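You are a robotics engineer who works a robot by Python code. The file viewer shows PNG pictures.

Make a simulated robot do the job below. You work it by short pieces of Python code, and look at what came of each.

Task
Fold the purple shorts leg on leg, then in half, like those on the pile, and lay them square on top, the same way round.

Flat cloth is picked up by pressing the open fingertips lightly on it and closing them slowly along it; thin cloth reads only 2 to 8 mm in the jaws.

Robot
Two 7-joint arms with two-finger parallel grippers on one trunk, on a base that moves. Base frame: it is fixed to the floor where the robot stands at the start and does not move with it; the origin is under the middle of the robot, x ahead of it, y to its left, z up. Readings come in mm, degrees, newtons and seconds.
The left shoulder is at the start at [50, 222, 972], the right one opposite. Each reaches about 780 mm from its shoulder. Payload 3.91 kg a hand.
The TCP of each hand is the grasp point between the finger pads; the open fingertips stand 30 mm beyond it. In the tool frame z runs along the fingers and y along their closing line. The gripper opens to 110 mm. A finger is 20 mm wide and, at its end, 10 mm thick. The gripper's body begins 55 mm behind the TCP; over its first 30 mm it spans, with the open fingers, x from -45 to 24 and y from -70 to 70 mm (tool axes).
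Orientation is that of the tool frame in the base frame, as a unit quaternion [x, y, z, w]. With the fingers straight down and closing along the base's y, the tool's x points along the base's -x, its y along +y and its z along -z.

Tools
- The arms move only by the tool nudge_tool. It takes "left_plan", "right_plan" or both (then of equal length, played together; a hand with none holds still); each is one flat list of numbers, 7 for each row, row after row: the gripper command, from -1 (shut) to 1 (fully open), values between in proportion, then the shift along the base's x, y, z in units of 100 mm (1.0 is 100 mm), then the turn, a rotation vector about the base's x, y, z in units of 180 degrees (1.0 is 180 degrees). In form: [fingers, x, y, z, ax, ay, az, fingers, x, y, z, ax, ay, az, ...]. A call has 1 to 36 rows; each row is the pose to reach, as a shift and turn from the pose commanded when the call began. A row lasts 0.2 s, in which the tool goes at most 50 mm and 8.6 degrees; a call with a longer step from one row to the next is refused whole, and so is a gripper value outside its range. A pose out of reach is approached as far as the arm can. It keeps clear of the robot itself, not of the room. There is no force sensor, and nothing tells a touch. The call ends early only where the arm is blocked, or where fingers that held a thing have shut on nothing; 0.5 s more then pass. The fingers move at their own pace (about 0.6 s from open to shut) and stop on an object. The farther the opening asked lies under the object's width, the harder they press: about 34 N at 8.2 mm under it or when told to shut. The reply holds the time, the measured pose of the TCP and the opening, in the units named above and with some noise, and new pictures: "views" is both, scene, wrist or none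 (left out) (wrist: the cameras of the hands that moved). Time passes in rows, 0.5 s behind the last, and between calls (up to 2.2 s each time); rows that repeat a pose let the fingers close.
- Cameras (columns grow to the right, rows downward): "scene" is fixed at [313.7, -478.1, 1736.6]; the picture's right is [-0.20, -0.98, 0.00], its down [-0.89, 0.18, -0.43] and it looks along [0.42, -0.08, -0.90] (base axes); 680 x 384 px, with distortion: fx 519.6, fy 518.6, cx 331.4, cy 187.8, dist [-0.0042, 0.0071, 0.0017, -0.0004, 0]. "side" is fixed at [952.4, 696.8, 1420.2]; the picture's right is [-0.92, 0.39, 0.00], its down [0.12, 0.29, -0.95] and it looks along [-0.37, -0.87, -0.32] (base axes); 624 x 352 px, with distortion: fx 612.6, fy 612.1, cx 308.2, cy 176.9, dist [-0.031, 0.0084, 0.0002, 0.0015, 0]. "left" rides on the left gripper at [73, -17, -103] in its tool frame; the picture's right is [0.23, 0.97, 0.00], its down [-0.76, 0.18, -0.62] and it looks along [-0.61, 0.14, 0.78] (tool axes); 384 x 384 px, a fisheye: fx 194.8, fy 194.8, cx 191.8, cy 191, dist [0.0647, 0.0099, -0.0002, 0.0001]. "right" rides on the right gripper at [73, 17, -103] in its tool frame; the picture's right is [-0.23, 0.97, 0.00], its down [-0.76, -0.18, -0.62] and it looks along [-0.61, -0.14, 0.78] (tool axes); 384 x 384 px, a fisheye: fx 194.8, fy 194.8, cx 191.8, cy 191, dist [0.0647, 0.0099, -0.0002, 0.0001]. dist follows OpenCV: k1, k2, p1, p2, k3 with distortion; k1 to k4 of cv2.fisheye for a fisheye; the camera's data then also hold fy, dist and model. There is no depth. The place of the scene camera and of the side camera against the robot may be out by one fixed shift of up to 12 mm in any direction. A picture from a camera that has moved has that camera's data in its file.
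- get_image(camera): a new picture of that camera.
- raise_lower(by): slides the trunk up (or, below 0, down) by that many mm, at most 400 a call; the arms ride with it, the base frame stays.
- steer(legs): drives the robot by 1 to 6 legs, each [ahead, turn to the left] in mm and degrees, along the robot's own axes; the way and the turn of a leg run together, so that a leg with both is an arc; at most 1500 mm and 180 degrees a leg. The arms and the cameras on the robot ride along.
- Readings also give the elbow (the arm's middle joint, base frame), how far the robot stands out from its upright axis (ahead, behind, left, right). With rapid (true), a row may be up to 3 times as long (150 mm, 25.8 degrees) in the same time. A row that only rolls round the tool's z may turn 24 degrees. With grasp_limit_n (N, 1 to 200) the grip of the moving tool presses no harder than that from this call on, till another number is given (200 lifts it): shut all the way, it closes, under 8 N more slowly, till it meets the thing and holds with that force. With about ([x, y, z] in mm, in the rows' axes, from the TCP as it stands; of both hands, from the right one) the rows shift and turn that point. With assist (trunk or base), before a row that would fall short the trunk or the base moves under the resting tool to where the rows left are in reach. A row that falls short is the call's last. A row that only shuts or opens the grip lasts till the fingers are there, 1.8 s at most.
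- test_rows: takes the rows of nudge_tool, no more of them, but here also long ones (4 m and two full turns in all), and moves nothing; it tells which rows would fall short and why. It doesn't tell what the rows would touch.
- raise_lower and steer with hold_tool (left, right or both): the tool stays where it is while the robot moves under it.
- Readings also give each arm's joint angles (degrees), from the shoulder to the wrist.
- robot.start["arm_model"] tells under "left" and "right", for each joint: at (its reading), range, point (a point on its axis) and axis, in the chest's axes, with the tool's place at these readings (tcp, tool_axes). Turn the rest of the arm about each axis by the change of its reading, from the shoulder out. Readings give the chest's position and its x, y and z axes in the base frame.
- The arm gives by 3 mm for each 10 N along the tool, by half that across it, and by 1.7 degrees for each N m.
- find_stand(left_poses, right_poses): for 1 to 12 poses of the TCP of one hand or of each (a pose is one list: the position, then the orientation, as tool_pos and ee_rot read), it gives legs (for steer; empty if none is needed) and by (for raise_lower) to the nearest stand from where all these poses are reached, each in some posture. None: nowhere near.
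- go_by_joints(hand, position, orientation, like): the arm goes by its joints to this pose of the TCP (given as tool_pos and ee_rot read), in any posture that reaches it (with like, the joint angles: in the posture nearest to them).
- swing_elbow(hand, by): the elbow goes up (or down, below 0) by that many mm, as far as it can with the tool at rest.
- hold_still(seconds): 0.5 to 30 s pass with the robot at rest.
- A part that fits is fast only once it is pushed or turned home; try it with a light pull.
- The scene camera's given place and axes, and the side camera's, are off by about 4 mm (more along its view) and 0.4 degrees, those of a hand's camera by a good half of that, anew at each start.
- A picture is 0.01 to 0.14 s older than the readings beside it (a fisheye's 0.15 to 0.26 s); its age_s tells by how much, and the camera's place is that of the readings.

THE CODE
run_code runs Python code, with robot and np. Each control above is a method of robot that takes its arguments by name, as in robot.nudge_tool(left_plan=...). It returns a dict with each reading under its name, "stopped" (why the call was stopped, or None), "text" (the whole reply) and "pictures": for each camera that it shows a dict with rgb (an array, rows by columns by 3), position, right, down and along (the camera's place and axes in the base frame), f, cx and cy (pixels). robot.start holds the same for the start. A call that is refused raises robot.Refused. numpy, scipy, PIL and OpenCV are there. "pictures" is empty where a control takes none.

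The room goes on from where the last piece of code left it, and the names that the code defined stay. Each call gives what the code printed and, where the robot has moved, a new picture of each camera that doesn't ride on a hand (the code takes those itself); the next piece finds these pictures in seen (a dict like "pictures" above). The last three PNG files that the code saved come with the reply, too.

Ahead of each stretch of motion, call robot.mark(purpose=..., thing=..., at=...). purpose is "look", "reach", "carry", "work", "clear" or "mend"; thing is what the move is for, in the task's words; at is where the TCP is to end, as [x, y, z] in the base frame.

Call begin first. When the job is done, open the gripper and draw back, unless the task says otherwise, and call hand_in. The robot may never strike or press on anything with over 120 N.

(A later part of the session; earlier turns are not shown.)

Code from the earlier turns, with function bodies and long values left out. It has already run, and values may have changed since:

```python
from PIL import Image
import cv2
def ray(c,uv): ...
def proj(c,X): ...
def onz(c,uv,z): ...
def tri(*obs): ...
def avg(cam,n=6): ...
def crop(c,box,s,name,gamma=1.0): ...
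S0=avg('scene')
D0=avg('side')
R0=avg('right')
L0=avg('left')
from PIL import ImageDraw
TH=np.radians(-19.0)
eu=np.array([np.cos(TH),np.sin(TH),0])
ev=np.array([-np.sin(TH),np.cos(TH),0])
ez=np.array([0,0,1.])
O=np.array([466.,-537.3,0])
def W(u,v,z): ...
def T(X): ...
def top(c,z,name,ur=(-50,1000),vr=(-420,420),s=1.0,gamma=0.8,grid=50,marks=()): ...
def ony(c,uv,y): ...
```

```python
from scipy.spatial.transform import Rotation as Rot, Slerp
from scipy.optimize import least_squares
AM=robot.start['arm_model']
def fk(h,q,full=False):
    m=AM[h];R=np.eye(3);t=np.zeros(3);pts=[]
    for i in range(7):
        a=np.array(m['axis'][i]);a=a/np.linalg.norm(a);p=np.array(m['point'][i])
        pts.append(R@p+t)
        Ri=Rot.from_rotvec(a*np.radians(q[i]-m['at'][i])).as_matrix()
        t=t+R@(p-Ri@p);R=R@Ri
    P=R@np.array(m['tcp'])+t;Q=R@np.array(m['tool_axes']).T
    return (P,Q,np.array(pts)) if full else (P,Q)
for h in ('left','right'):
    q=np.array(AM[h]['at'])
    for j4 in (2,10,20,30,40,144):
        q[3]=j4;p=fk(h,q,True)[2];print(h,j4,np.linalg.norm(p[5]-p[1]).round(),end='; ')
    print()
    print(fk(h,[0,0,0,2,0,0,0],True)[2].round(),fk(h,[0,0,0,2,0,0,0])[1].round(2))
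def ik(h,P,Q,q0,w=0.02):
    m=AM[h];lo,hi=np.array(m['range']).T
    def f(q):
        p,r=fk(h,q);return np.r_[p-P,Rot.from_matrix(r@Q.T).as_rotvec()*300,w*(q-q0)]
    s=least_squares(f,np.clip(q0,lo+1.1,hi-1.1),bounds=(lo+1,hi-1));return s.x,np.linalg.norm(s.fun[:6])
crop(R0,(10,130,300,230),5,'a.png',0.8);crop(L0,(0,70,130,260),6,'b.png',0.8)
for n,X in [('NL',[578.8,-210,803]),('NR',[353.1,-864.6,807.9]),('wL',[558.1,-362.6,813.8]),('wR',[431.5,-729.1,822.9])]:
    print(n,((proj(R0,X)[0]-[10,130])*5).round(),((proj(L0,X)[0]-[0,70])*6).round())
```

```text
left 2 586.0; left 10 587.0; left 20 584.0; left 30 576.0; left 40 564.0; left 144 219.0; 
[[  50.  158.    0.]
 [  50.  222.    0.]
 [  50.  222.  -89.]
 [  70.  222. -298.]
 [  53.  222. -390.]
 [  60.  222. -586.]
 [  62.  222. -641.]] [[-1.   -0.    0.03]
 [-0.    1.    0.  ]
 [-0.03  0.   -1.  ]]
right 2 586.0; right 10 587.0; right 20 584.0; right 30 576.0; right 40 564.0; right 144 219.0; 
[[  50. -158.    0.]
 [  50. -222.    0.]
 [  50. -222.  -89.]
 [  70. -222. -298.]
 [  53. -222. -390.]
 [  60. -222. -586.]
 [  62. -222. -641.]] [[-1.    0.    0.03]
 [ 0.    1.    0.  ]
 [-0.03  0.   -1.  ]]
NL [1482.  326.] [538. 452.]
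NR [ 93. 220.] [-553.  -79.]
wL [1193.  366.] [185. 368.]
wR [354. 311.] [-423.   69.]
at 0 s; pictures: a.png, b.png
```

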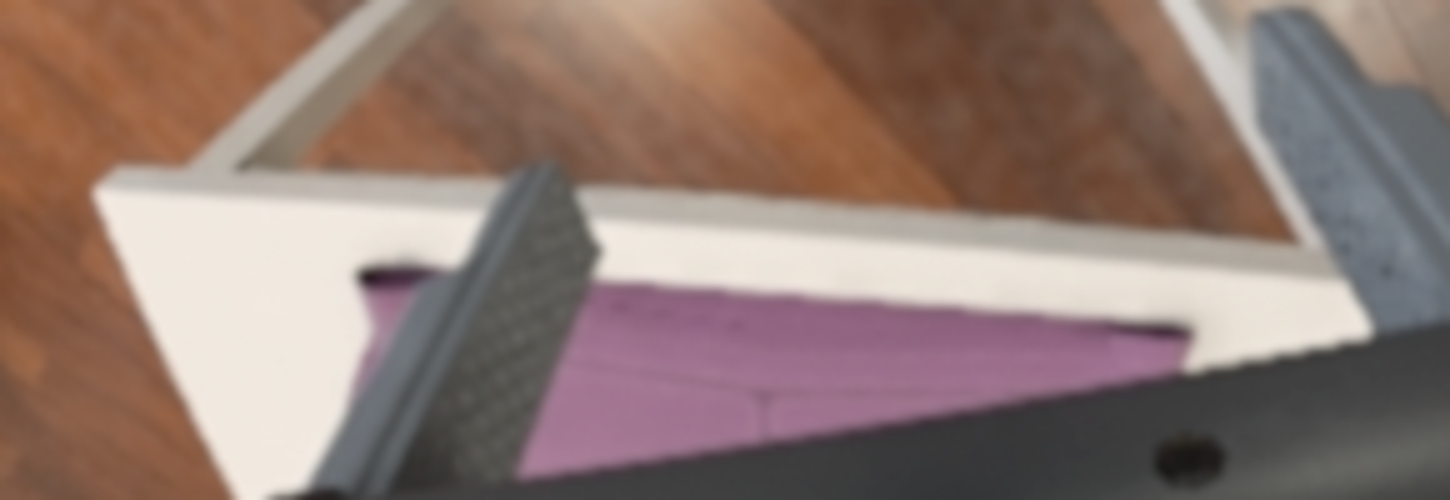

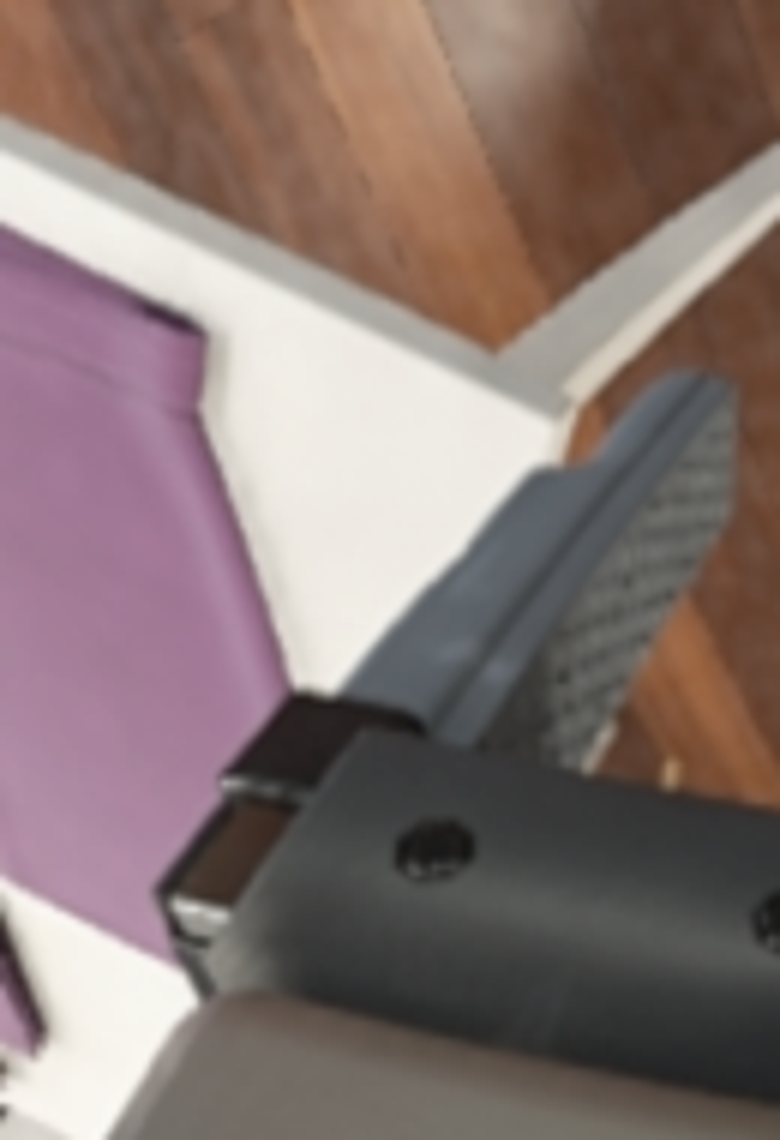

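```python
def up(p,o,s): return tuple((np.array(p)+0.5)/s-0.5+np.array(o))
print(tri((R0,up((1192,333),(10,130),5)),(L0,up((205,333),(0,70),6))))
crop(D0,(340,60,500,260),6,'a.png',0.8)
crop(S0,(140,260,400,384),5,'b.png',0.8)
crop(S0,(400,260,580,384),6,'c.png',0.8)
for h in ('left','right'):
    p=np.array(robot.start[h+'_tool_pos'])
    for y in (-55,-65,55,65):
        print(h,y,[((proj(D0,p+[x,y,-30])[0]+0.5-[340,60])*6).round().tolist() for x in (-10,10)])
```

```text
(array([ 547.2, -361. ,  801.4]), [array([-0.,  0.]), array([ 0., -0.])])
left -55 [[534.0, 951.0], [469.0, 962.0]]
left -65 [[513.0, 938.0], [449.0, 949.0]]
left 55 [[791.0, 1111.0], [722.0, 1125.0]]
left 65 [[817.0, 1127.0], [748.0, 1142.0]]
right -55 [[157.0, 616.0], [111.0, 622.0]]
right -65 [[145.0, 609.0], [99.0, 614.0]]
right 55 [[303.0, 698.0], [254.0, 705.0]]
right 65 [[317.0, 706.0], [268.0, 713.0]]
at 0 s; pictures: a.png, b.png, c.png
```

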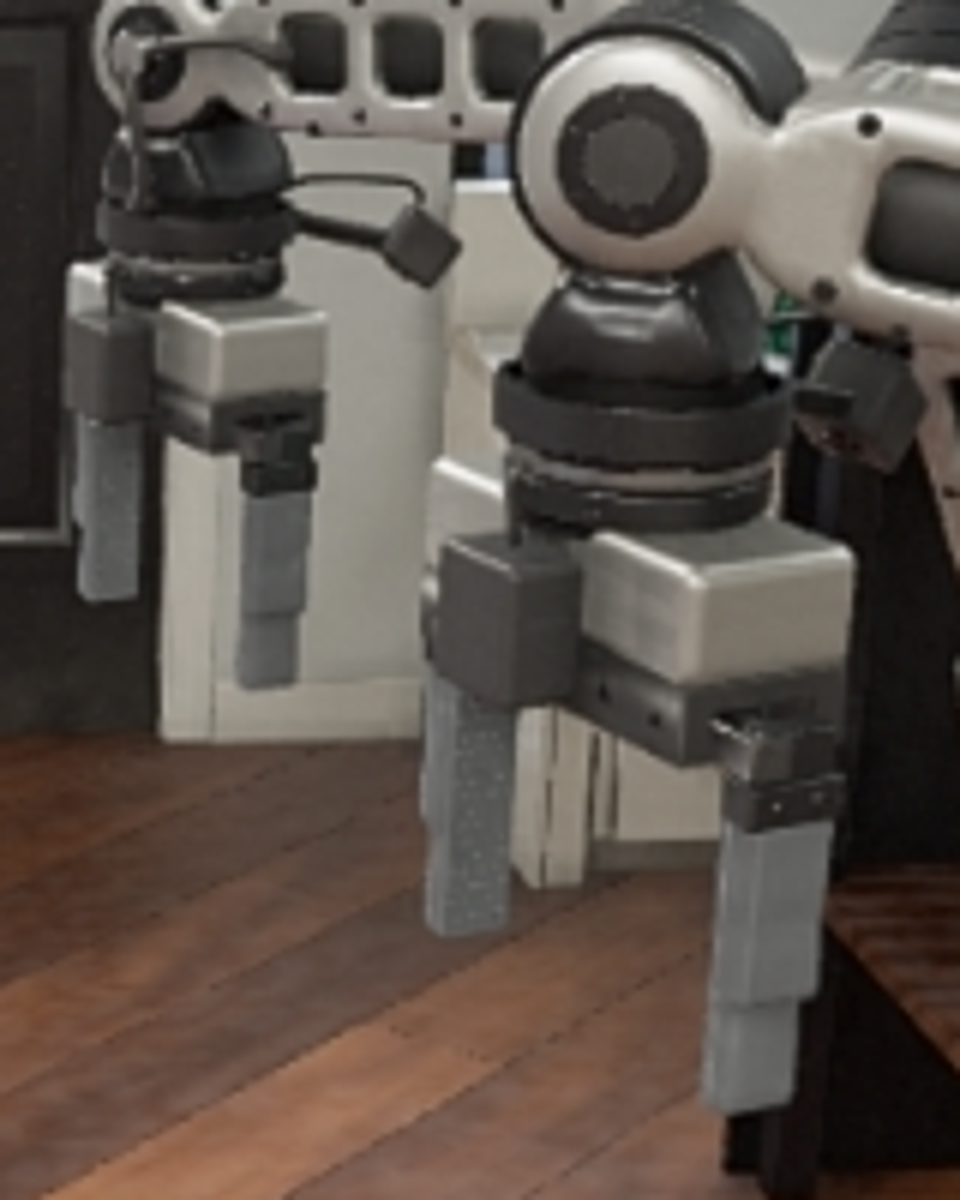

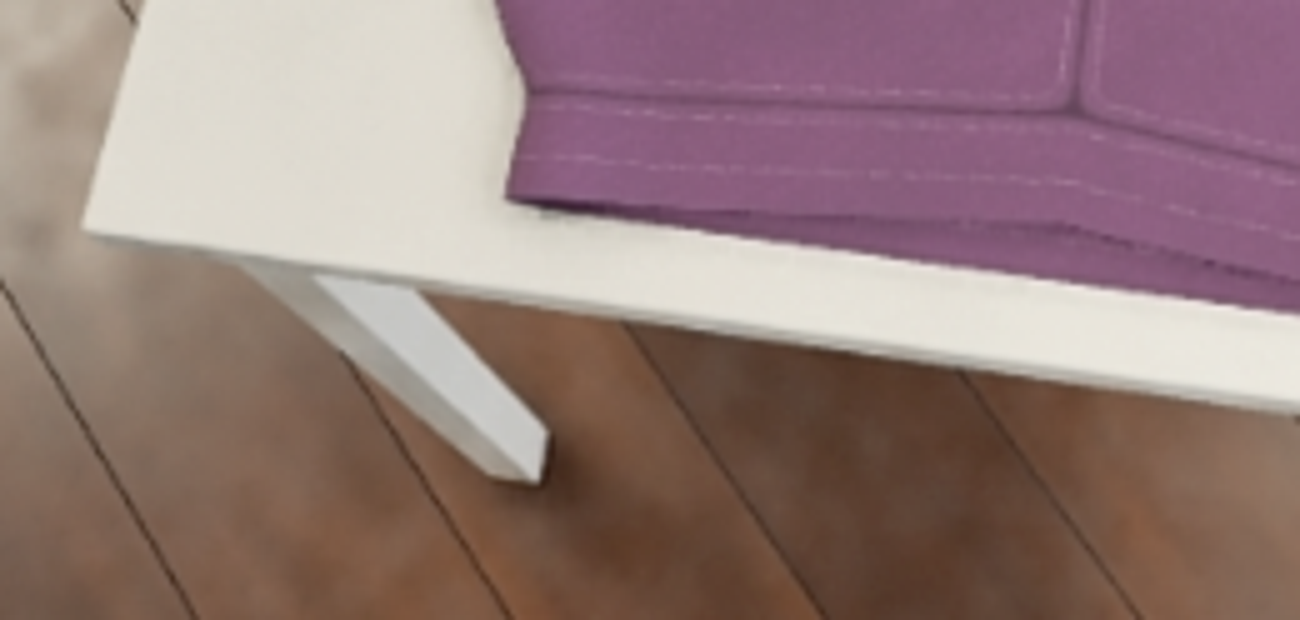

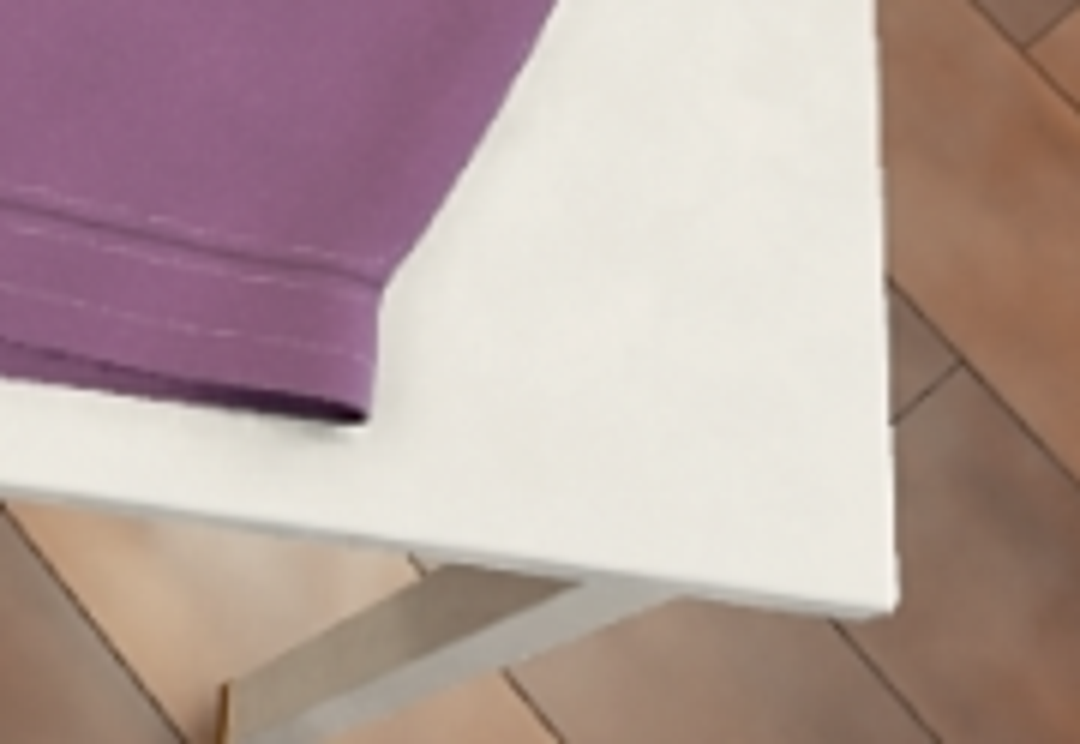

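```python
def adj(c,p):
    c=dict(c);R=Rot.from_rotvec(np.radians(p[3:6])).as_matrix()
    c['position']=c['position']+p[:3]
    for k in ('right','down','along'): c[k]=R@c[k]
    return c
def adjh(c,p):
    B=np.array([c['right'],c['down'],c['along']]).T
    return adj(c,np.r_[B@p[:3],B@p[3:6]])
PTS={
'NL':[('S',S0,up((82,231),(140,260),5)),('D',D0,up((1222,586),(0,180),4)),('L',L0,up((555,420),(0,70),6))],
'NR':[('S',S0,up((898,600),(400,260),6)),('D',D0,up((1158,60),(0,180),4)),('R',R0,up((95,190),(10,130),5))],
'wL':[('S',S0,up((506,198),(140,260),5)),('D',D0,up((1143,400),(0,180),4)),('R',R0,up((1192,333),(10,130),5)),('L',L0,up((205,333),(0,70),6))],
'wR':[('S',S0,up((370,415),(400,260),6)),('R',R0,up((360,275),(10,130),5))],
'junc':[('S',S0,up((1073,108),(140,260),5)),('D',D0,up((1030,262),(0,180),4)),('R',R0,up((765,393),(10,130),5))],
'bandL':[('S',S0,up((527,92),(140,260),5)),('D',D0,up((1068,405),(0,180),4)),('L',L0,up((200,408),(0,70),6))],
'crotch':[('S',S0,up((737,344),(0,0),2)),('D',D0,up((637,273),(0,180),4))],
'hemLi':[('S',S0,up((152,655),(340,0),7)),('D',D0,up((645,706),(0,180),9))],
'hemRi':[('S',S0,up((374,682),(340,0),7)),('D',D0,up((735,580),(0,180),9))],
'hemLo':[('S',S0,up((469,156),(0,0),2)),('D',D0,up((118,570),(0,180),4))],
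'hemRo':[('S',S0,up((1051,221),(0,0),2)),('D',D0,up((975,194),(0,180),9))],
'pileNR':[('S',S0,up((1062,510),(340,0),7)),('D',D0,up((662,224),(0,180),9))],
'pileNL':[('S',S0,up((203,548),(340,0),7)),('D',D0,up((550,612),(0,180),9))],
'legL':[('S',S0,up((538,485),(140,260),5))],
}
del PTS['legL']
pl=np.array(robot.start['left_tool_pos']);pr=np.array(robot.start['right_tool_pos'])
KNOWN=[('D',D0,pl+[10,-55,-30],up((445,938),(340,60),6)),('D',D0,pl+[10,65,-30],up((727,1114),(340,60),6)),('D',D0,pr+[10,-55,-30],up((88,602),(340,60),6)),('D',D0,pr+[10,65,-30],up((250,690),(340,60),6))]
def cam(k,c,x):
    if k=='S': return adj(c,np.r_[x[:3]+x[3:6],x[6:9]])
    if k=='D': return adj(c,np.r_[x[:3]+x[9:12],x[12:15]])
    return adjh(c,x[15:21] if k=='L' else x[21:27])
sig=np.r_[[7]*3,[3]*3,[.3]*3,[3]*3,[.3]*3,[1.5]*3,[.17]*3,[1.5]*3,[.17]*3]
TABLE=['NL','NR']
def bundle():
    names=list(PTS);X0=[tri(*[(c,uv) for k,c,uv in PTS[n]])[0] for n in names]
    def f(x):
        r=[x[:27]/sig];X=x[28:].reshape(-1,3)
        for n,p in zip(names,X):
            for k,c,uv in PTS[n]: r.append((proj(cam(k,c,x),p)[0]-uv)/(0.5 if n in TABLE else 0.8))
            if n in TABLE: r.append([(p[2]-x[27])/0.3])
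        for k,c,p,uv in KNOWN: r.append((proj(cam(k,c,x),p)[0]-uv)/0.6)
        return np.concatenate(r)
    s=least_squares(f,np.r_[np.zeros(27),800,np.ravel(X0)],loss='soft_l1')
    C=np.linalg.inv(s.jac.T@s.jac)
    print('cost',s.cost,'x',s.x[:27].round(2),'table z',s.x[27].round(1),'+-',np.sqrt(C[27,27]).round(1))
    return s.x,dict(zip(names,s.x[28:].reshape(-1,3)))
CX,XP=bundle()
a,b=XP['NL'],XP['NR'];O=(a+b)/2;O[2]=0
ev=(a-b);ev[2]=0;print('width',np.linalg.norm(ev));ev/=np.linalg.norm(ev);eu=np.cross(ev,ez);print(O,np.degrees(np.arctan2(eu[1],eu[0])))
for n,p in XP.items(): print(n,T(p))
print('robot',T([0,0,0]))
```

```text
cost 11.413204659031212 x [-7.71 -0.42 -4.86 -2.61  1.25 -0.02  0.06  0.27  0.07  1.08 -1.35 -0.73
  0.26  0.07 -0.02 -0.29  0.29 -0.7   0.   -0.09 -0.08 -0.05  0.42 -0.76
 -0.04 -0.02  0.03] table z 795.3 +- 2.0
width 697.1569998158316
[ 454.47243738 -537.53292953    0.        ] -18.874576523546676
NL [ -0.  348.6 795.3]
NR [  -0.  -348.6  795.3]
wL [ 29.3 196.7 807. ]
wR [  30.4 -193.7  807. ]
junc [9.060e+01 5.000e-01 7.997e+02]
bandL [ 68.  197.6 807.6]
crotch [319.5  -1.8 797.6]
hemLi [512.3  33.2 793.8]
hemRi [508.7 -36.3 796.8]
hemLo [508.6 314.4 801.4]
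hemRo [ 511.5 -319.6  798.4]
pileNR [ 583.8 -241.1  820.9]
pileNL [537.6  21.3 815.7]
robot [-603.9  361.6    0. ]
at 0 s; pictures: none, as the robot has not moved
```

```python
ZT=795.3
TH=np.arctan2(eu[1],eu[0])
def drive(p,legs,n=20):
    u,v,h=p;out=[]
    for a,t in legs:
        for i in range(n):
            hm=np.radians(h+t/n/2);u+=a/n*np.cos(hm);v+=a/n*np.sin(hm);h+=t/n;out.append((u,v,h))
    return np.array(out)
p0=(*T([0,0,0])[:2],-np.degrees(TH))
def mk(x): return [[220,-100],[x[0],0],[x[1],190-p0[2]],[110,0]]
s=least_squares(lambda x:drive(p0,mk(x))[-1,:2]-[280,-555],[700,900]);legs=np.round(mk(s.x),1).tolist();print(legs)
path=drive(p0,legs)
for p in path[::5]: print(p.round(),'corner dist',np.hypot(p[0],p[1]+349).round(),'rack',np.hypot(p[0]+1000,p[1]+970).round())
```

```text
[[220.0, -100.0], [982.5, 0.0], [851.0, 171.1], [110.0, 0.0]]
[-593.  365.   14.] corner dist 928.0 rack 1395.0
[-539.  366.  -11.] corner dist 895.0 rack 1413.0
[-489.  344.  -36.] corner dist 848.0 rack 1410.0
[-453.  303.  -61.] corner dist 794.0 rack 1386.0
[-431.  213.  -81.] corner dist 708.0 rack 1313.0
[-393.  -29.  -81.] corner dist 507.0 rack 1119.0
[-355. -272.  -81.] corner dist 363.0 rack 950.0
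[-317. -515.  -81.] corner dist 358.0 rack 821.0
[-277. -750.  -73.] corner dist 488.0 rack 755.0
[-147. -913.  -30.] corner dist 582.0 rack 855.0
[  59. -943.   13.] corner dist 597.0 rack 1059.0
[ 231. -826.   56.] corner dist 529.0 rack 1239.0
[ 280. -660.   90.] corner dist 418.0 rack 1317.0
[ 280. -632.   90.] corner dist 398.0 rack 1324.0
[ 280. -605.   90.] corner dist 379.0 rack 1331.0
[ 280. -577.   90.] corner dist 361.0 rack 1339.0
at 0 s; pictures: none, as the robot has not moved
```

```python
robot.mark(purpose='reach',thing='purple shorts, left leg',at=W(485,300,825).round().tolist())
r=robot.steer(legs=legs)
def rep(r):
    print('t',r['time'],'stopped',r['stopped'])
    for h in ('left','right'):
        print(h,T(r[h+'_tool_pos']),'open',r[h+'_opening'],'q',r[h+'_joint angles'],'elbow',T(r[h+'_elbow']))
    cx=np.array(r['chest axes'][0]);print('chest',T(r['chest position']),'heading',np.degrees(np.arctan2(cx@ev,cx@eu)).round(1),r['stands out'])
rep(r);print(r['text'])
```

```text
t 17.5 stopped None
left [ 249.4 -145.6 1079.6] open 110.0 q [143.5, -2.5, -122.0, 55.8, -29.7, 99.8, -132.7] elbow [  47.2 -340.5 1204. ]
right [ 680.8 -272.4 1036.5] open 110.0 q [152.9, -12.1, 112.5, 94.9, 29.6, 85.5, 112.9] elbow [ 417.  -389.5 1231. ]
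chest [ 235.8 -578.   972.2] heading 89.1 [480.0, 290.0, 290.0, 510.0]
time: 17.5
left_tool_pos: [643.4, -756.0, 1079.6]
left_ee_rot: [-0.575, 0.818, 0.001, -0.001]
left_opening: 110.0
left_joint angles: [143.5, -2.5, -122.0, 55.8, -29.7, 99.8, -132.7]
left_elbow: [389.0, -875.0, 1204.0]
right_tool_pos: [1010.5, -1015.5, 1036.5]
right_ee_rot: [-0.575, 0.818, 0.0, 0.0]
right_opening: 110.0
right_joint angles: [152.9, -12.1, 112.5, 94.9, 29.6, 85.5, 112.9]
right_elbow: [723.0, -1041.0, 1231.0]
trunk travel left (down, up): [-214.0, 268.0]
robot x, y, heading: [491.0, -1161.6, 70.5]
stands out: [480.0, 290.0, 290.0, 510.0]
chest position: [490.6, -1160.7, 972.2]
chest axes: [[0.3386, 0.9409, -0.0002], [-0.9409, 0.3386, 0.0], [0.0001, 0.0002, 1.0]]
cut short: leg 1, 3
at 17 s; pictures: scene, side
```

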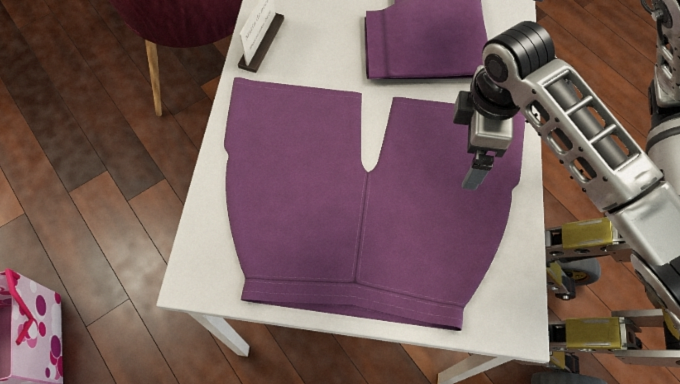

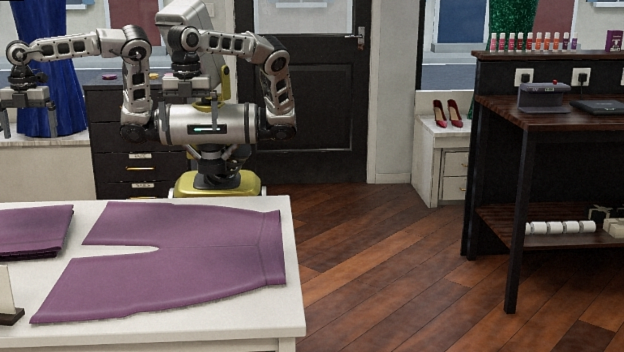

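```python
S1=avg('scene');D1=avg('side');R1=avg('right');L1=avg('left')
def cal(c,k): return cam(k,c,CX)
crop(S1,(500,150,680,384),5,'a.png',0.6);crop(R1,(0,0,384,260),3,'b.png',0.7);crop(L1,(0,0,384,260),3,'c.png',0.7)
crop(D1,(130,100,300,220),7,'d.png',0.6)
```

```text
at 17 s; pictures: b.png, c.png, d.png
```

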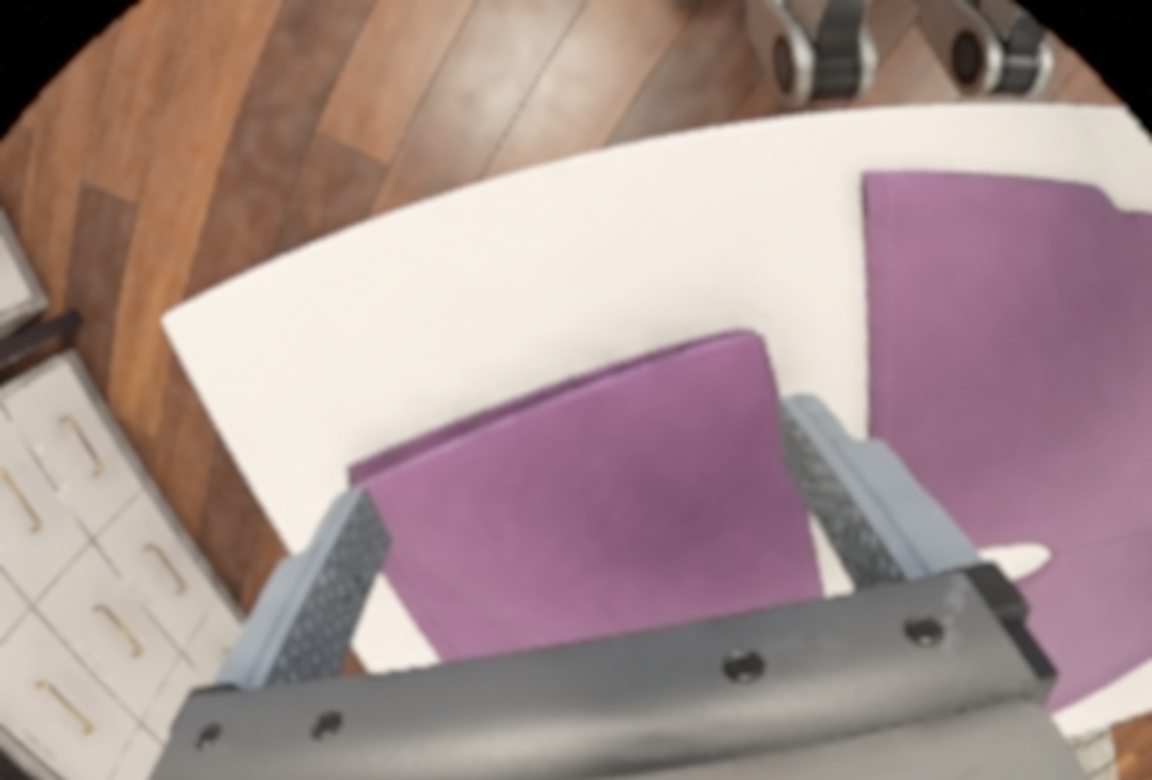

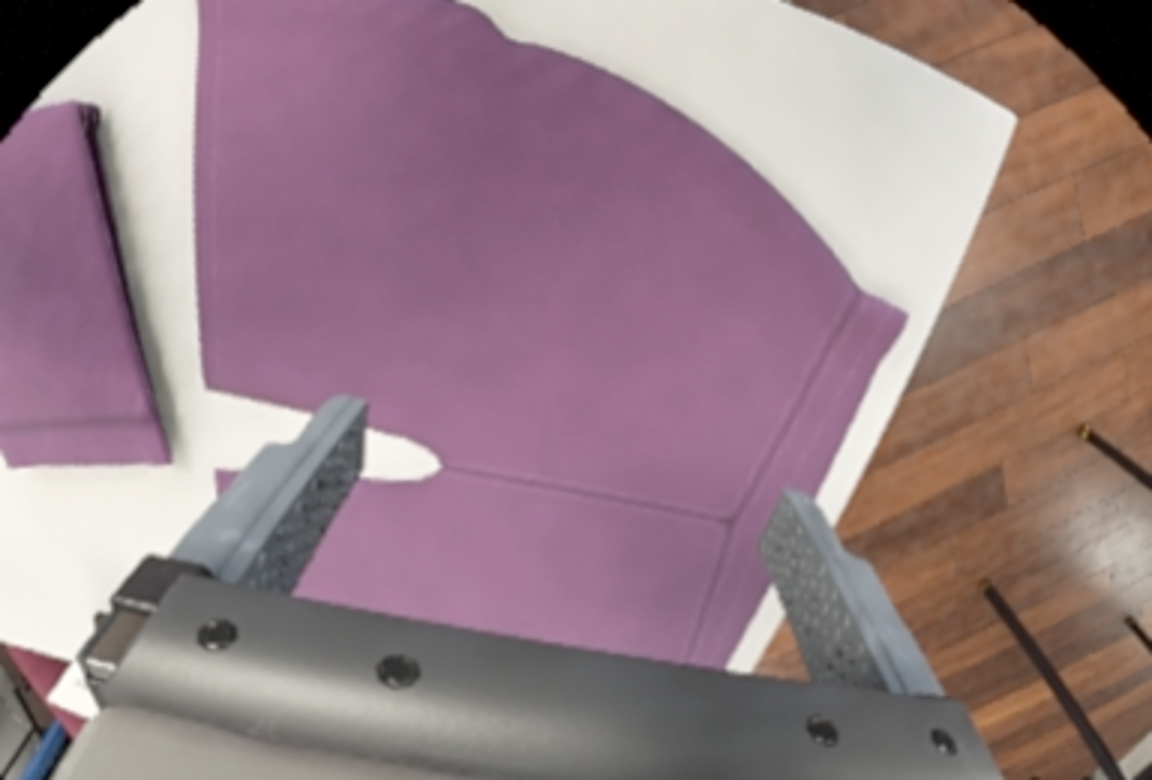

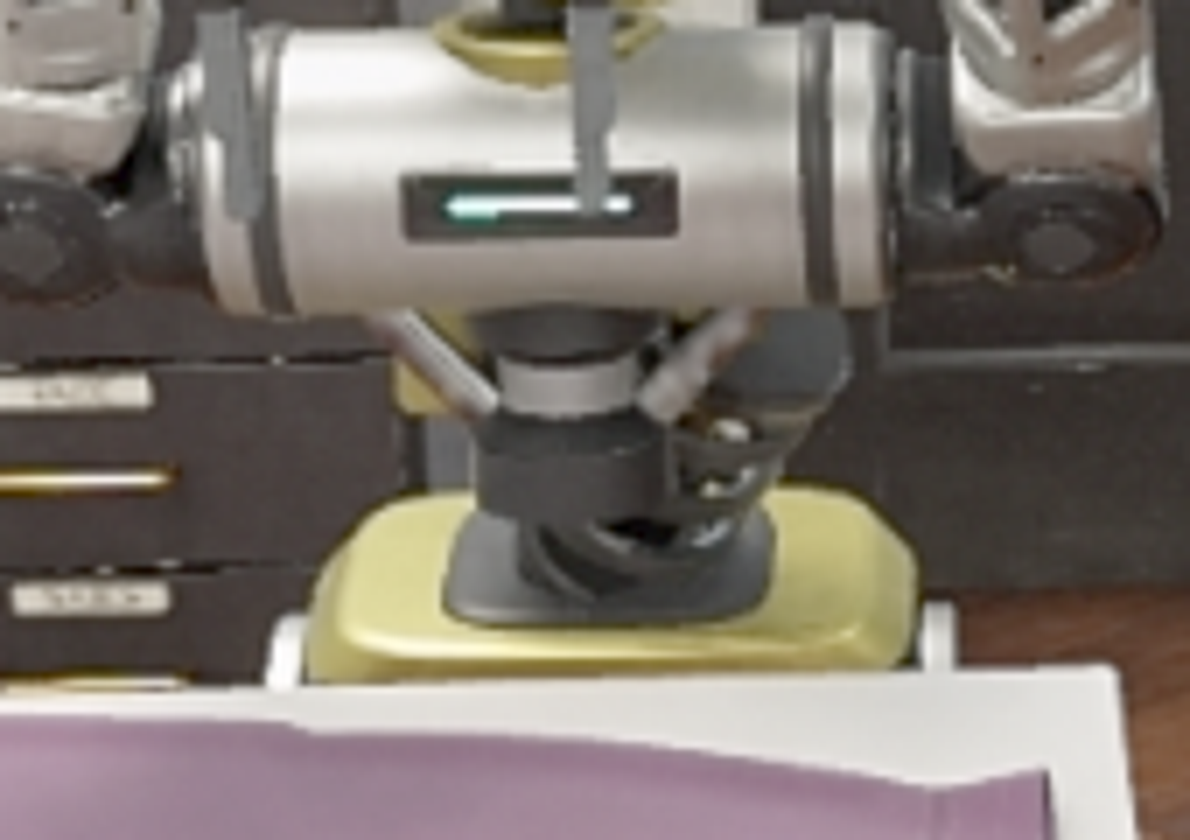

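View /workdir/runs/start0/a.png

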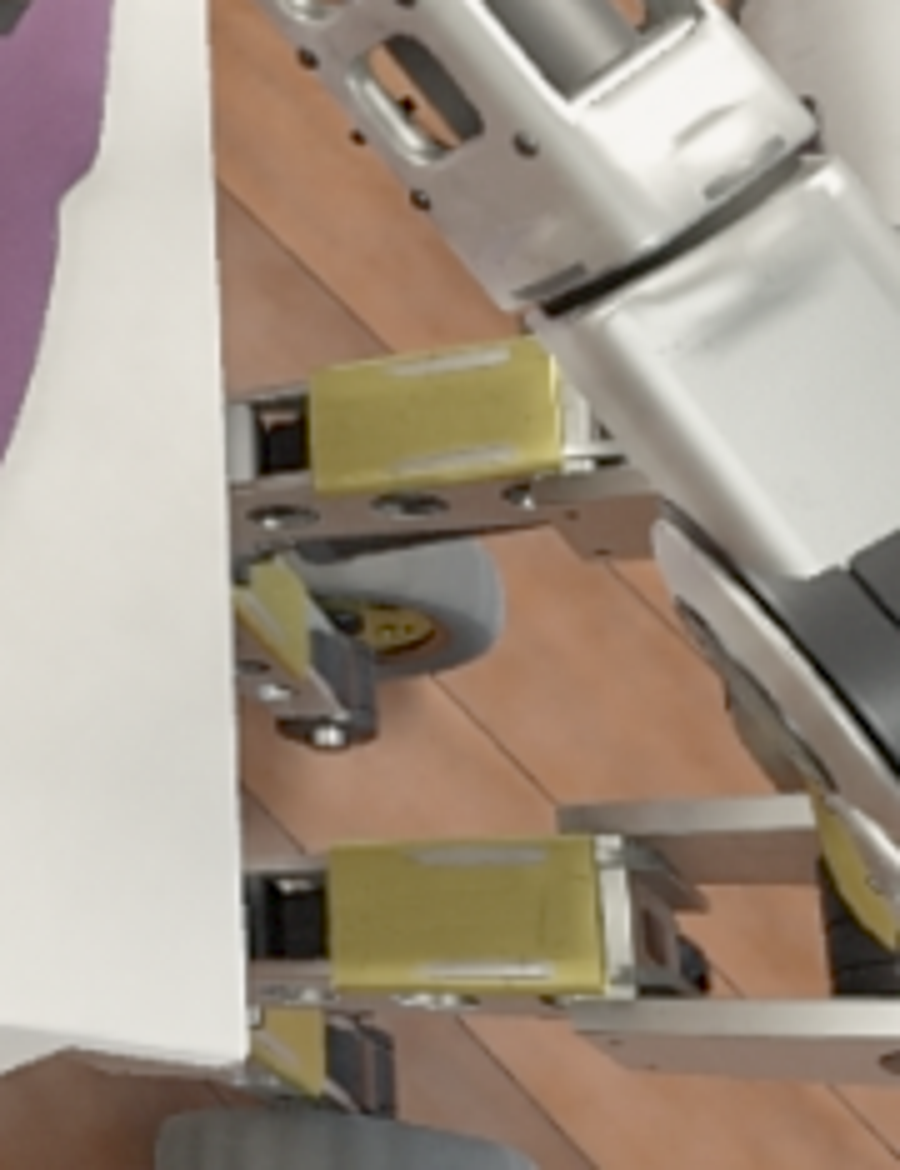

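```python
o=(0,0)
PTS['NR'].append(('L',L1,up((1018,120),o,3)))
PTS['junc'].append(('L',L1,up((731,521),o,3)))
PTS['crotch']+= [('L',L1,up((442,467),o,3)),('R',R1,up((1051,553),o,3))]
PTS['hemRi'].append(('L',L1,up((206,387),o,3)))
PTS['hemLi'].append(('L',L1,up((216,470),o,3)))
PTS['hemRo'].append(('R',R1,up((865,173),o,3)))
PTS['pileNL'].append(('L',L1,up((171,463),o,3)))
PTS['pileNR']+=[('L',L1,up((77,102),o,3)),('R',R1,up((760,333),o,3))]
PTS['wR'].append(('L',L1,up((908,316),o,3)))
PTS['pileFL']=[('S',S0,up((183,77),(340,0),7)),('L',L1,up((8,466),o,3))]
CX,XP=bundle();ZT=CX[27]
a,b=XP['NL'],XP['NR'];O=(a+b)/2;O[2]=0
ev=(a-b);ev[2]=0;print('width',np.linalg.norm(ev));ev/=np.linalg.norm(ev);eu=np.cross(ev,ez);TH=np.arctan2(eu[1],eu[0]);print(O,np.degrees(TH))
for n,p in XP.items(): print(n,T(p))
rep(r)
Sc,Dc,Rc,Lc=cal(S1,'S'),cal(D1,'D'),cal(R1,'R'),cal(L1,'L')
print('table far corner',T(onz(Rc,[up((162,318),o,3)],ZT)))
for z in (100,150,220): print(z,'Lwheel',T(onz(Sc,[up(p,(500,150),5) for p in [(158,1140),(300,1112),(540,1165)]],z)).tolist(),'Rhub',T(onz(Sc,[up((385,625),(500,150),5),up((503,600),(500,150),5)],z)).tolist())
for v in (-540,-600,-660):
    d=ray(Dc,[up(p,(130,100),7) for p in [(600,660),(600,620),(570,460),(570,400),(940,610),(285,625),(600,490)]]);t=(v-T(Dc['position'])[1])/(d@ev);print(v,T(Dc['position']+d*t[:,None]).round().tolist())
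top(Rc,ZT+20,'a.png',ur=(450,1050),vr=(-400,150),s=1.8);top(cal(S0,'S'),ZT+20,'b.png',ur=(450,1050),vr=(-400,150),s=1.8)
crop(L1,(0,20,80,170),7,'c.png',0.6)
```

```text
cost 16.06124668641383 x [-8.98  0.3  -4.38 -3.09  1.18  0.    0.08  0.09  0.14  1.23 -1.11 -0.71
  0.18 -0.08 -0.01  0.25  0.29 -0.45 -0.02  0.01 -0.13  0.18  1.43 -0.19
 -0.13  0.    0.06] table z 796.6 +- 1.4
width 696.6571114450081
[ 455.51685318 -536.08406905    0.        ] -18.82607673509789
NL [ -0.  348.3 796.6]
NR [  -0.  -348.3  796.7]
wL [ 29.6 196.2 807.6]
wR [  30.3 -193.8  808.8]
junc [ 9.100e+01 -3.000e-01  8.007e+02]
bandL [ 68.1 197.4 808.9]
crotch [319.6  -1.8 800.1]
hemLi [511.1  34.3 798. ]
hemRi [509.1 -37.2 799.3]
hemLo [508.2 314.3 804.6]
hemRo [ 508.7 -317.6  804.1]
pileNR [ 584.  -240.7  824. ]
pileNL [537.6  21.2 819.1]
pileFL [726.1  47.6 822.1]
t 17.5 stopped None
left [ 248.8 -147.5 1079.6] open 110.0 q [143.5, -2.5, -122.0, 55.8, -29.7, 99.8, -132.7] elbow [  46.4 -342.2 1204. ]
right [ 680.  -274.7 1036.5] open 110.0 q [152.9, -12.1, 112.5, 94.9, 29.6, 85.5, 112.9] elbow [ 416.1 -391.6 1231. ]
chest [ 234.8 -579.9  972.2] heading 89.0 [480.0, 290.0, 290.0, 510.0]
table far corner [[ 937.6 -350.8  796.6]]
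100 Lwheel [[64.8, -557.7, 100.0], [92.1, -641.9, 100.0], [81.2, -780.6, 100.0]] Rhub [[401.6, -712.3, 100.0], [428.9, -789.1, 100.0]]
150 Lwheel [[57.8, -540.5, 150.0], [84.2, -622.1, 150.0], [73.7, -756.5, 150.0]] Rhub [[384.3, -690.3, 150.0], [410.7, -764.7, 150.0]]
220 Lwheel [[47.9, -516.2, 220.0], [73.2, -594.3, 220.0], [63.1, -722.7, 220.0]] Rhub [[360.0, -659.4, 220.0], [385.2, -730.6, 220.0]]
-540 [[229.0, -540.0, 735.0], [228.0, -540.0, 755.0], [238.0, -540.0, 832.0], [236.0, -540.0, 860.0], [73.0, -540.0, 756.0], [371.0, -540.0, 756.0], [225.0, -540.0, 817.0]]
-600 [[234.0, -600.0, 714.0], [233.0, -600.0, 734.0], [243.0, -600.0, 813.0], [242.0, -600.0, 842.0], [73.0, -600.0, 734.0], [381.0, -600.0, 735.0], [230.0, -600.0, 798.0]]
-660 [[240.0, -660.0, 692.0], [238.0, -660.0, 712.0], [249.0, -660.0, 794.0], [248.0, -660.0, 825.0], [73.0, -660.0, 713.0], [391.0, -660.0, 714.0], [235.0, -660.0, 779.0]]
at 17 s; pictures: a.png, b.png, c.png
```

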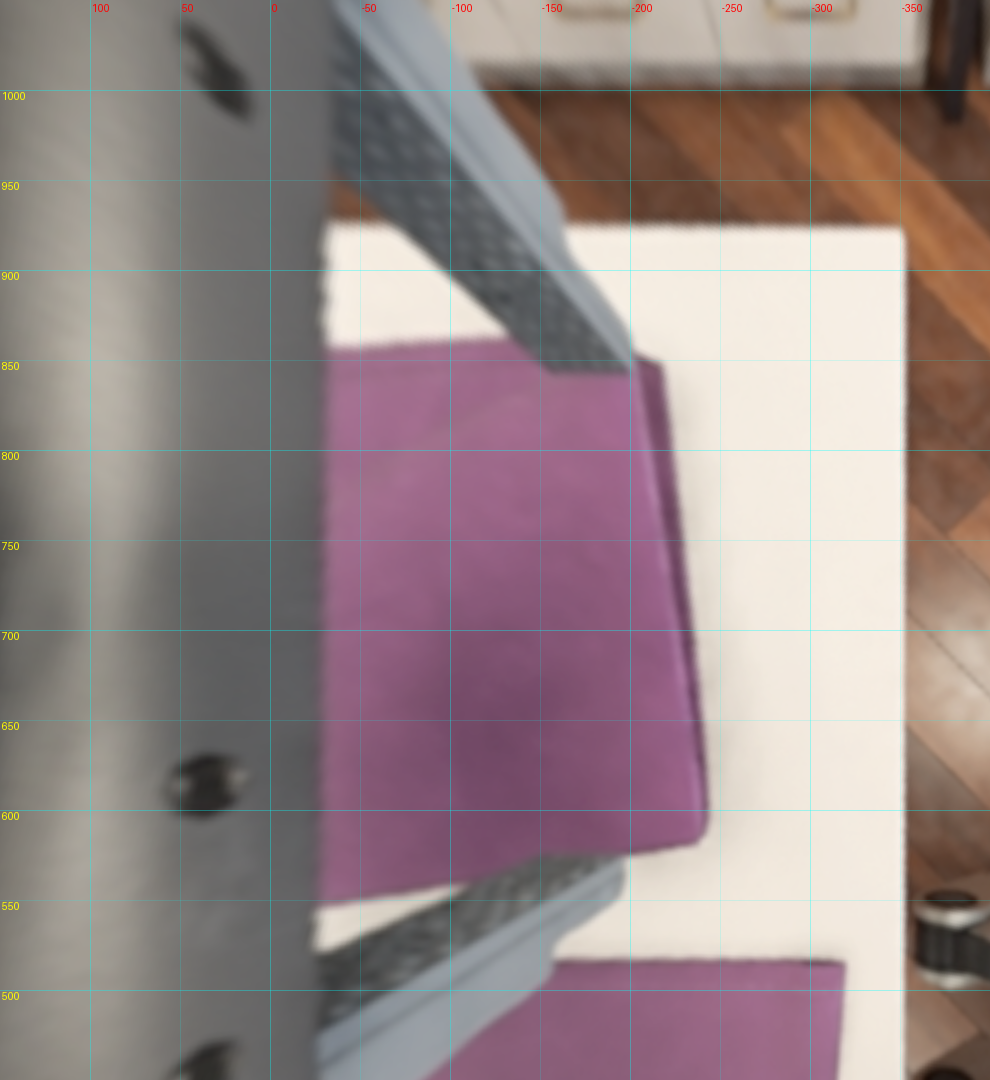

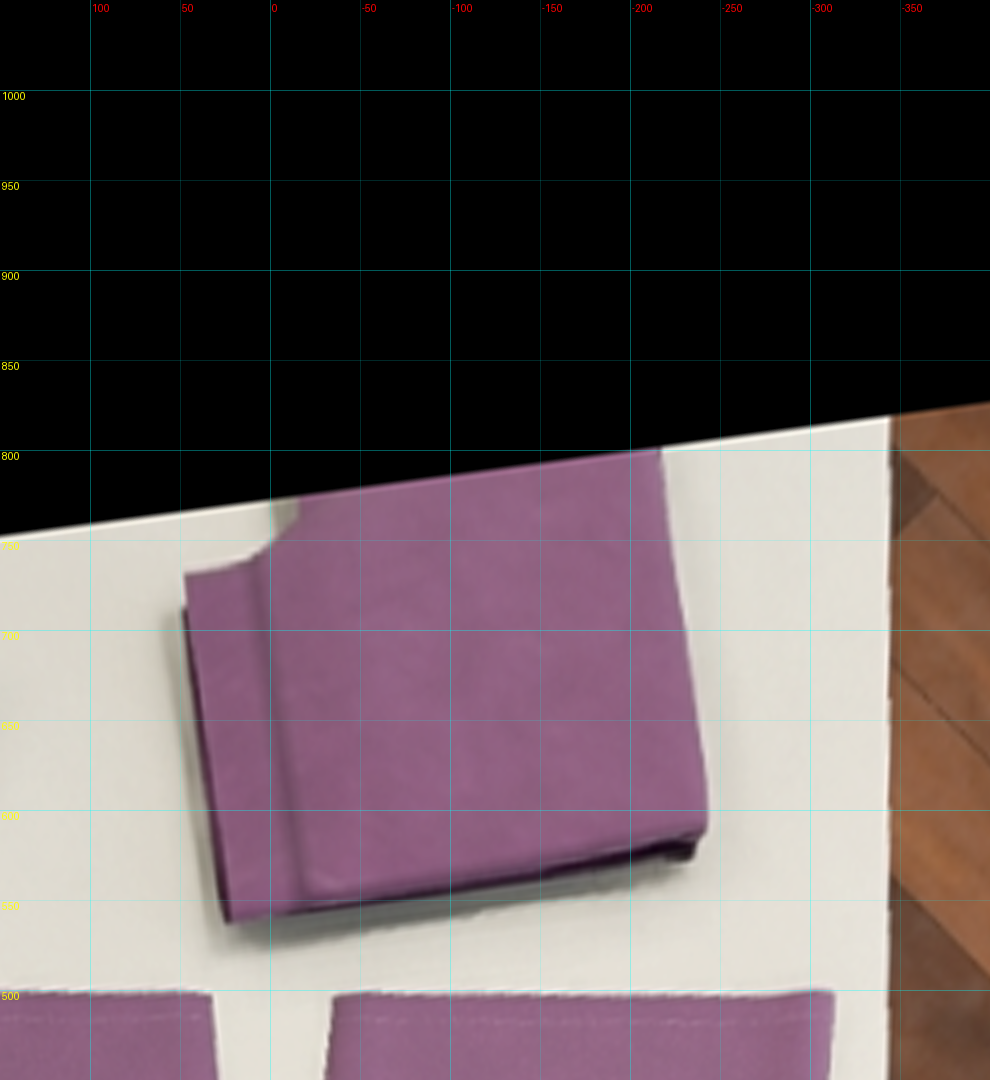

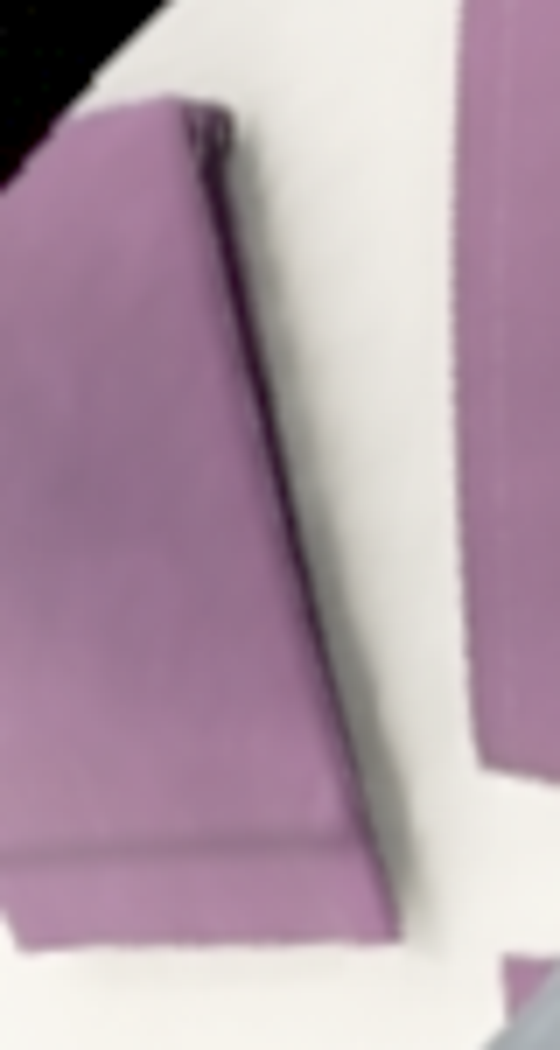

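```python
S0c,D0c=cal(S0,'S'),cal(D0,'D')
for n,a,b in [('card top',up((480,66),(0,0),2),up((68,765),(0,180),9)),('card bot',up((496,130),(0,0),2),up((62,533),(0,180),4))]:
    X,e=tri((S0c,a),(D0c,b));print(n,T(X),e)
print('card far bot',T(onz(S0c,[up((552,27),(0,0),2)],812)))
def ori(yaw=0,tv=0,tu=0):
    # yaw 0: closing along u, camera toward the robot; tv: fingers lean toward +v; tu: fingers lean toward +u
    B=np.array([-ev,-eu,-ez]).T
    return (Rot.from_rotvec(eu*np.radians(tv))*Rot.from_rotvec(-ev*np.radians(tu))*Rot.from_rotvec(ez*np.radians(yaw))).as_matrix()@B
def tcp(tip,Q): return W(*tip)-30*Q[:,2]
def chest(u,v,h,z=972.2):
    return W(u,v,z),Rot.from_rotvec(ez*(np.radians(h)+TH)).as_matrix()
def follow(h,poses,ch,q,show=True):
    q=np.array(q,float)
    for tip,Q in poses:
        q,e=ik(h,ch[1].T@(tcp(tip,Q)-ch[0]),ch[1].T@Q,q)
        if show: print(h,np.round(tip),'err',round(e,1),q.round(),'elbow',T(ch[0]+ch[1]@fk(h,q,True)[2][3]).round())
    return q
print(ori(0,38)[:,2]@ev,ori(0,0,30)[:,2]@eu,ori(-90)[:,0]@eu)
ch=chest(237,-448,89)
qL=follow('left',[((249,-17,1050),ori()),((180,50,990),ori(-30)),((100,120,920),ori(-60)),((50,172,830),ori(-90)),((50,172,798),ori(-90)),((50,100,900),ori(-90,10)),((50,0,940),ori(-90,20))],ch,r['left_joint angles'])
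qR=follow('right',[((680,-145,1006),ori()),((600,0,960),ori(0,15)),((520,150,900),ori(0,30)),((475,303,803),ori(0,38)),((455,200,980),ori(0,38)),((455,0,1080),ori(0,38))],ch,r['right_joint angles'])
ch=chest(237,-700,89)
qL=follow('left',[((50,0,940),ori(-90,20)),((50,-140,815),ori(-90,30))],ch,qL)
qR=follow('right',[((455,0,1080),ori(0,38)),((455,-140,950),ori(0,45)),((455,-280,820),ori(0,45))],ch,qR)
```

```text
card top [541.  291.3 912.6] [array([0. , 0.9]), array([-0.9, -0.5])]
card bot [542.2 290.1 810.9] [array([-0. ,  0.5]), array([-0.5, -0.3])]
card far bot [[699.4 255.6 812. ]]
0.6156614753256584 0.5 -1.0000000000000002
left [ 249  -17 1050] err 0.0 [ 144.   -2. -122.   57.  -29.   99. -132.] elbow [  45. -211. 1206.]
left [180  50 990] err 0.0 [ 134.    7. -123.   59.  -41.   95. -168.] elbow [  -0. -172. 1171.]
left [100 120 920] err 99.7 [  98.   25.  -72.   81.  -90.  110. -171.] elbow [ -90. -119. 1018.]
left [ 50 172 830] err 213.4 [ 129.   20. -146.  105.  -98.   40. -171.] elbow [ -73. -162. 1136.]
left [ 50 172 798] err 203.6 [ 125.   20. -146.  103. -100.   39. -171.] elbow [ -73. -151. 1121.]
left [ 50 100 900] err 170.2 [ 143.   23. -146.  117.  -94.   43. -171.] elbow [ -87. -213. 1186.]
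left [ 50   0 940] err 116.4 [ 101.   39.  -66.  126.  -89.  114. -171.] elbow [-154. -154. 1024.]
right [ 680 -145 1006] err 0.0 [153. -12. 113.  96.  29.  85. 112.] elbow [ 416. -262. 1232.]
right [600   0 960] err 0.0 [147. -20. 126.  96.  51.  72. 123.] elbow [ 375. -235. 1204.]
right [520 150 900] err 0.0 [135. -22. 140.  84.  66.  50. 132.] elbow [ 364. -192. 1162.]
right [475 303 803] err 0.0 [102. -12. 134.  36.  63.  42. 158.] elbow [ 415. -111. 1022.]
right [455 200 980] err 4.3 [139. -22. 146.  69.  55.  49. 150.] elbow [ 362. -204. 1173.]
right [ 455    0 1080] err 64.7 [169. -22. 146.  91.  48.  67. 142.] elbow [ 360. -330. 1244.]
left [ 50   0 940] err 197.8 [ 134.   19. -146.   94. -106.   36. -171.] elbow [ -68. -428. 1157.]
left [  50 -140  815] err 60.9 [ 133.   27. -146.  113. -113.   42. -171.] elbow [-107. -435. 1143.]
right [ 455    0 1080] err 4.5 [119. -10.  96.  18.  86.  79. 171.] elbow [ 432. -394. 1116.]
right [ 455 -140  950] err 61.7 [149. -22. 146.  98.  80.  46. 115.] elbow [ 362. -494. 1204.]
right [ 455 -280  820] err 74.7 [146. -22. 146. 143. 125.  59.  53.] elbow [ 362. -482. 1195.]
at 17 s; pictures: none, as the robot has not moved
```

```python
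def ik(h,P,Q,q0,w=0.03):
    m=AM[h];lo,hi=np.array(m['range']).T;mid=(lo+hi)/2;hr=(hi-lo)/2
    def f(q):
        p,r_=fk(h,q);pen=((q-mid)/hr)**4*1.5;pen[3]*=0.1
        return np.r_[p-P,Rot.from_matrix(r_@Q.T).as_rotvec()*300,w*(q-q0),pen]
    s=least_squares(f,np.clip(q0,lo+1.1,hi-1.1),bounds=(lo+1,hi-1),max_nfev=40);return s.x,np.linalg.norm(s.fun[:6])
ch=chest(237,-448,89)
qL=follow('left',[((249,-17,1050),ori()),((180,50,990),ori(30)),((100,120,920),ori(60)),((50,172,830),ori(90)),((50,172,798),ori(90)),((50,100,900),ori(90,10)),((50,0,940),ori(90,20))],ch,r['left_joint angles'])
qR=follow('right',[((680,-145,1006),ori()),((600,0,960),ori(0,15)),((520,150,900),ori(0,30)),((475,303,803),ori(0,38)),((455,200,980),ori(0,38)),((455,0,1080),ori(0,38))],ch,r['right_joint angles'])
ch=chest(237,-690,89)
qL=follow('left',[((50,0,940),ori(90,20)),((50,-140,815),ori(90,30))],ch,qL)
qR=follow('right',[((455,0,1080),ori(0,38)),((455,-140,950),ori(0,45)),((455,-280,820),ori(0,45))],ch,qR)
```

```text
left [ 249  -17 1050] err 0.0 [ 141.   -0. -116.   57.  -35.  101. -129.] elbow [  38. -201. 1198.]
left [180  50 990] err 0.0 [ 133.    8. -121.   59.  -42.   95. -108.] elbow [  -2. -170. 1168.]
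left [100 120 920] err 0.0 [ 121.   13. -123.   50.  -51.   92.  -90.] elbow [ -30. -137. 1116.]
left [ 50 172 830] err 0.0 [ 106.   12. -121.   33.  -58.   89.  -72.] elbow [ -23. -107. 1045.]
left [ 50 172 798] err 0.0 [ 102.   14. -117.   36.  -64.   86.  -70.] elbow [ -32. -105. 1027.]
left [ 50 100 900] err 0.0 [ 121.   33. -112.   78.  -71.   84.  -48.] elbow [-128. -165. 1099.]
left [ 50   0 940] err 0.0 [ 132.   48. -106.  111.  -77.   86.  -29.] elbow [-192. -228. 1108.]
right [ 680 -145 1006] err 0.0 [151. -13. 110.  96.  32.  87. 110.] elbow [ 412. -252. 1225.]
right [600   0 960] err 0.0 [147. -20. 126.  96.  52.  72. 123.] elbow [ 374. -234. 1203.]
right [520 150 900] err 0.0 [135. -22. 140.  84.  66.  50. 132.] elbow [ 364. -192. 1162.]
right [475 303 803] err 0.1 [101. -14. 127.  36.  70.  44. 156.] elbow [ 410. -111. 1016.]
right [455 200 980] err 4.3 [139. -22. 146.  69.  55.  49. 150.] elbow [ 362. -204. 1173.]
right [ 455    0 1080] err 64.7 [169. -22. 146.  91.  48.  67. 142.] elbow [ 360. -330. 1244.]
left [ 50   0 940] err 1.4 [ 108.    3. -103.   11.  -78.   86.  -81.] elbow [  26. -352. 1062.]
left [  50 -140  815] err 0.0 [ 104.   47. -102.  105. -108.   71.  -27.] elbow [-183. -419. 1021.]
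right [ 455    0 1080] err 0.2 [126. -11. 128.  24.  55.  74. 170.] elbow [ 424. -398. 1137.]
right [ 455 -140  950] err 64.6 [151. -22. 146. 101.  81.  46. 112.] elbow [ 362. -490. 1208.]
right [ 455 -280  820] err 73.9 [146. -22. 146. 143. 124.  59.  53.] elbow [ 362. -474. 1196.]
at 17 s; pictures: none, as the robot has not moved
```

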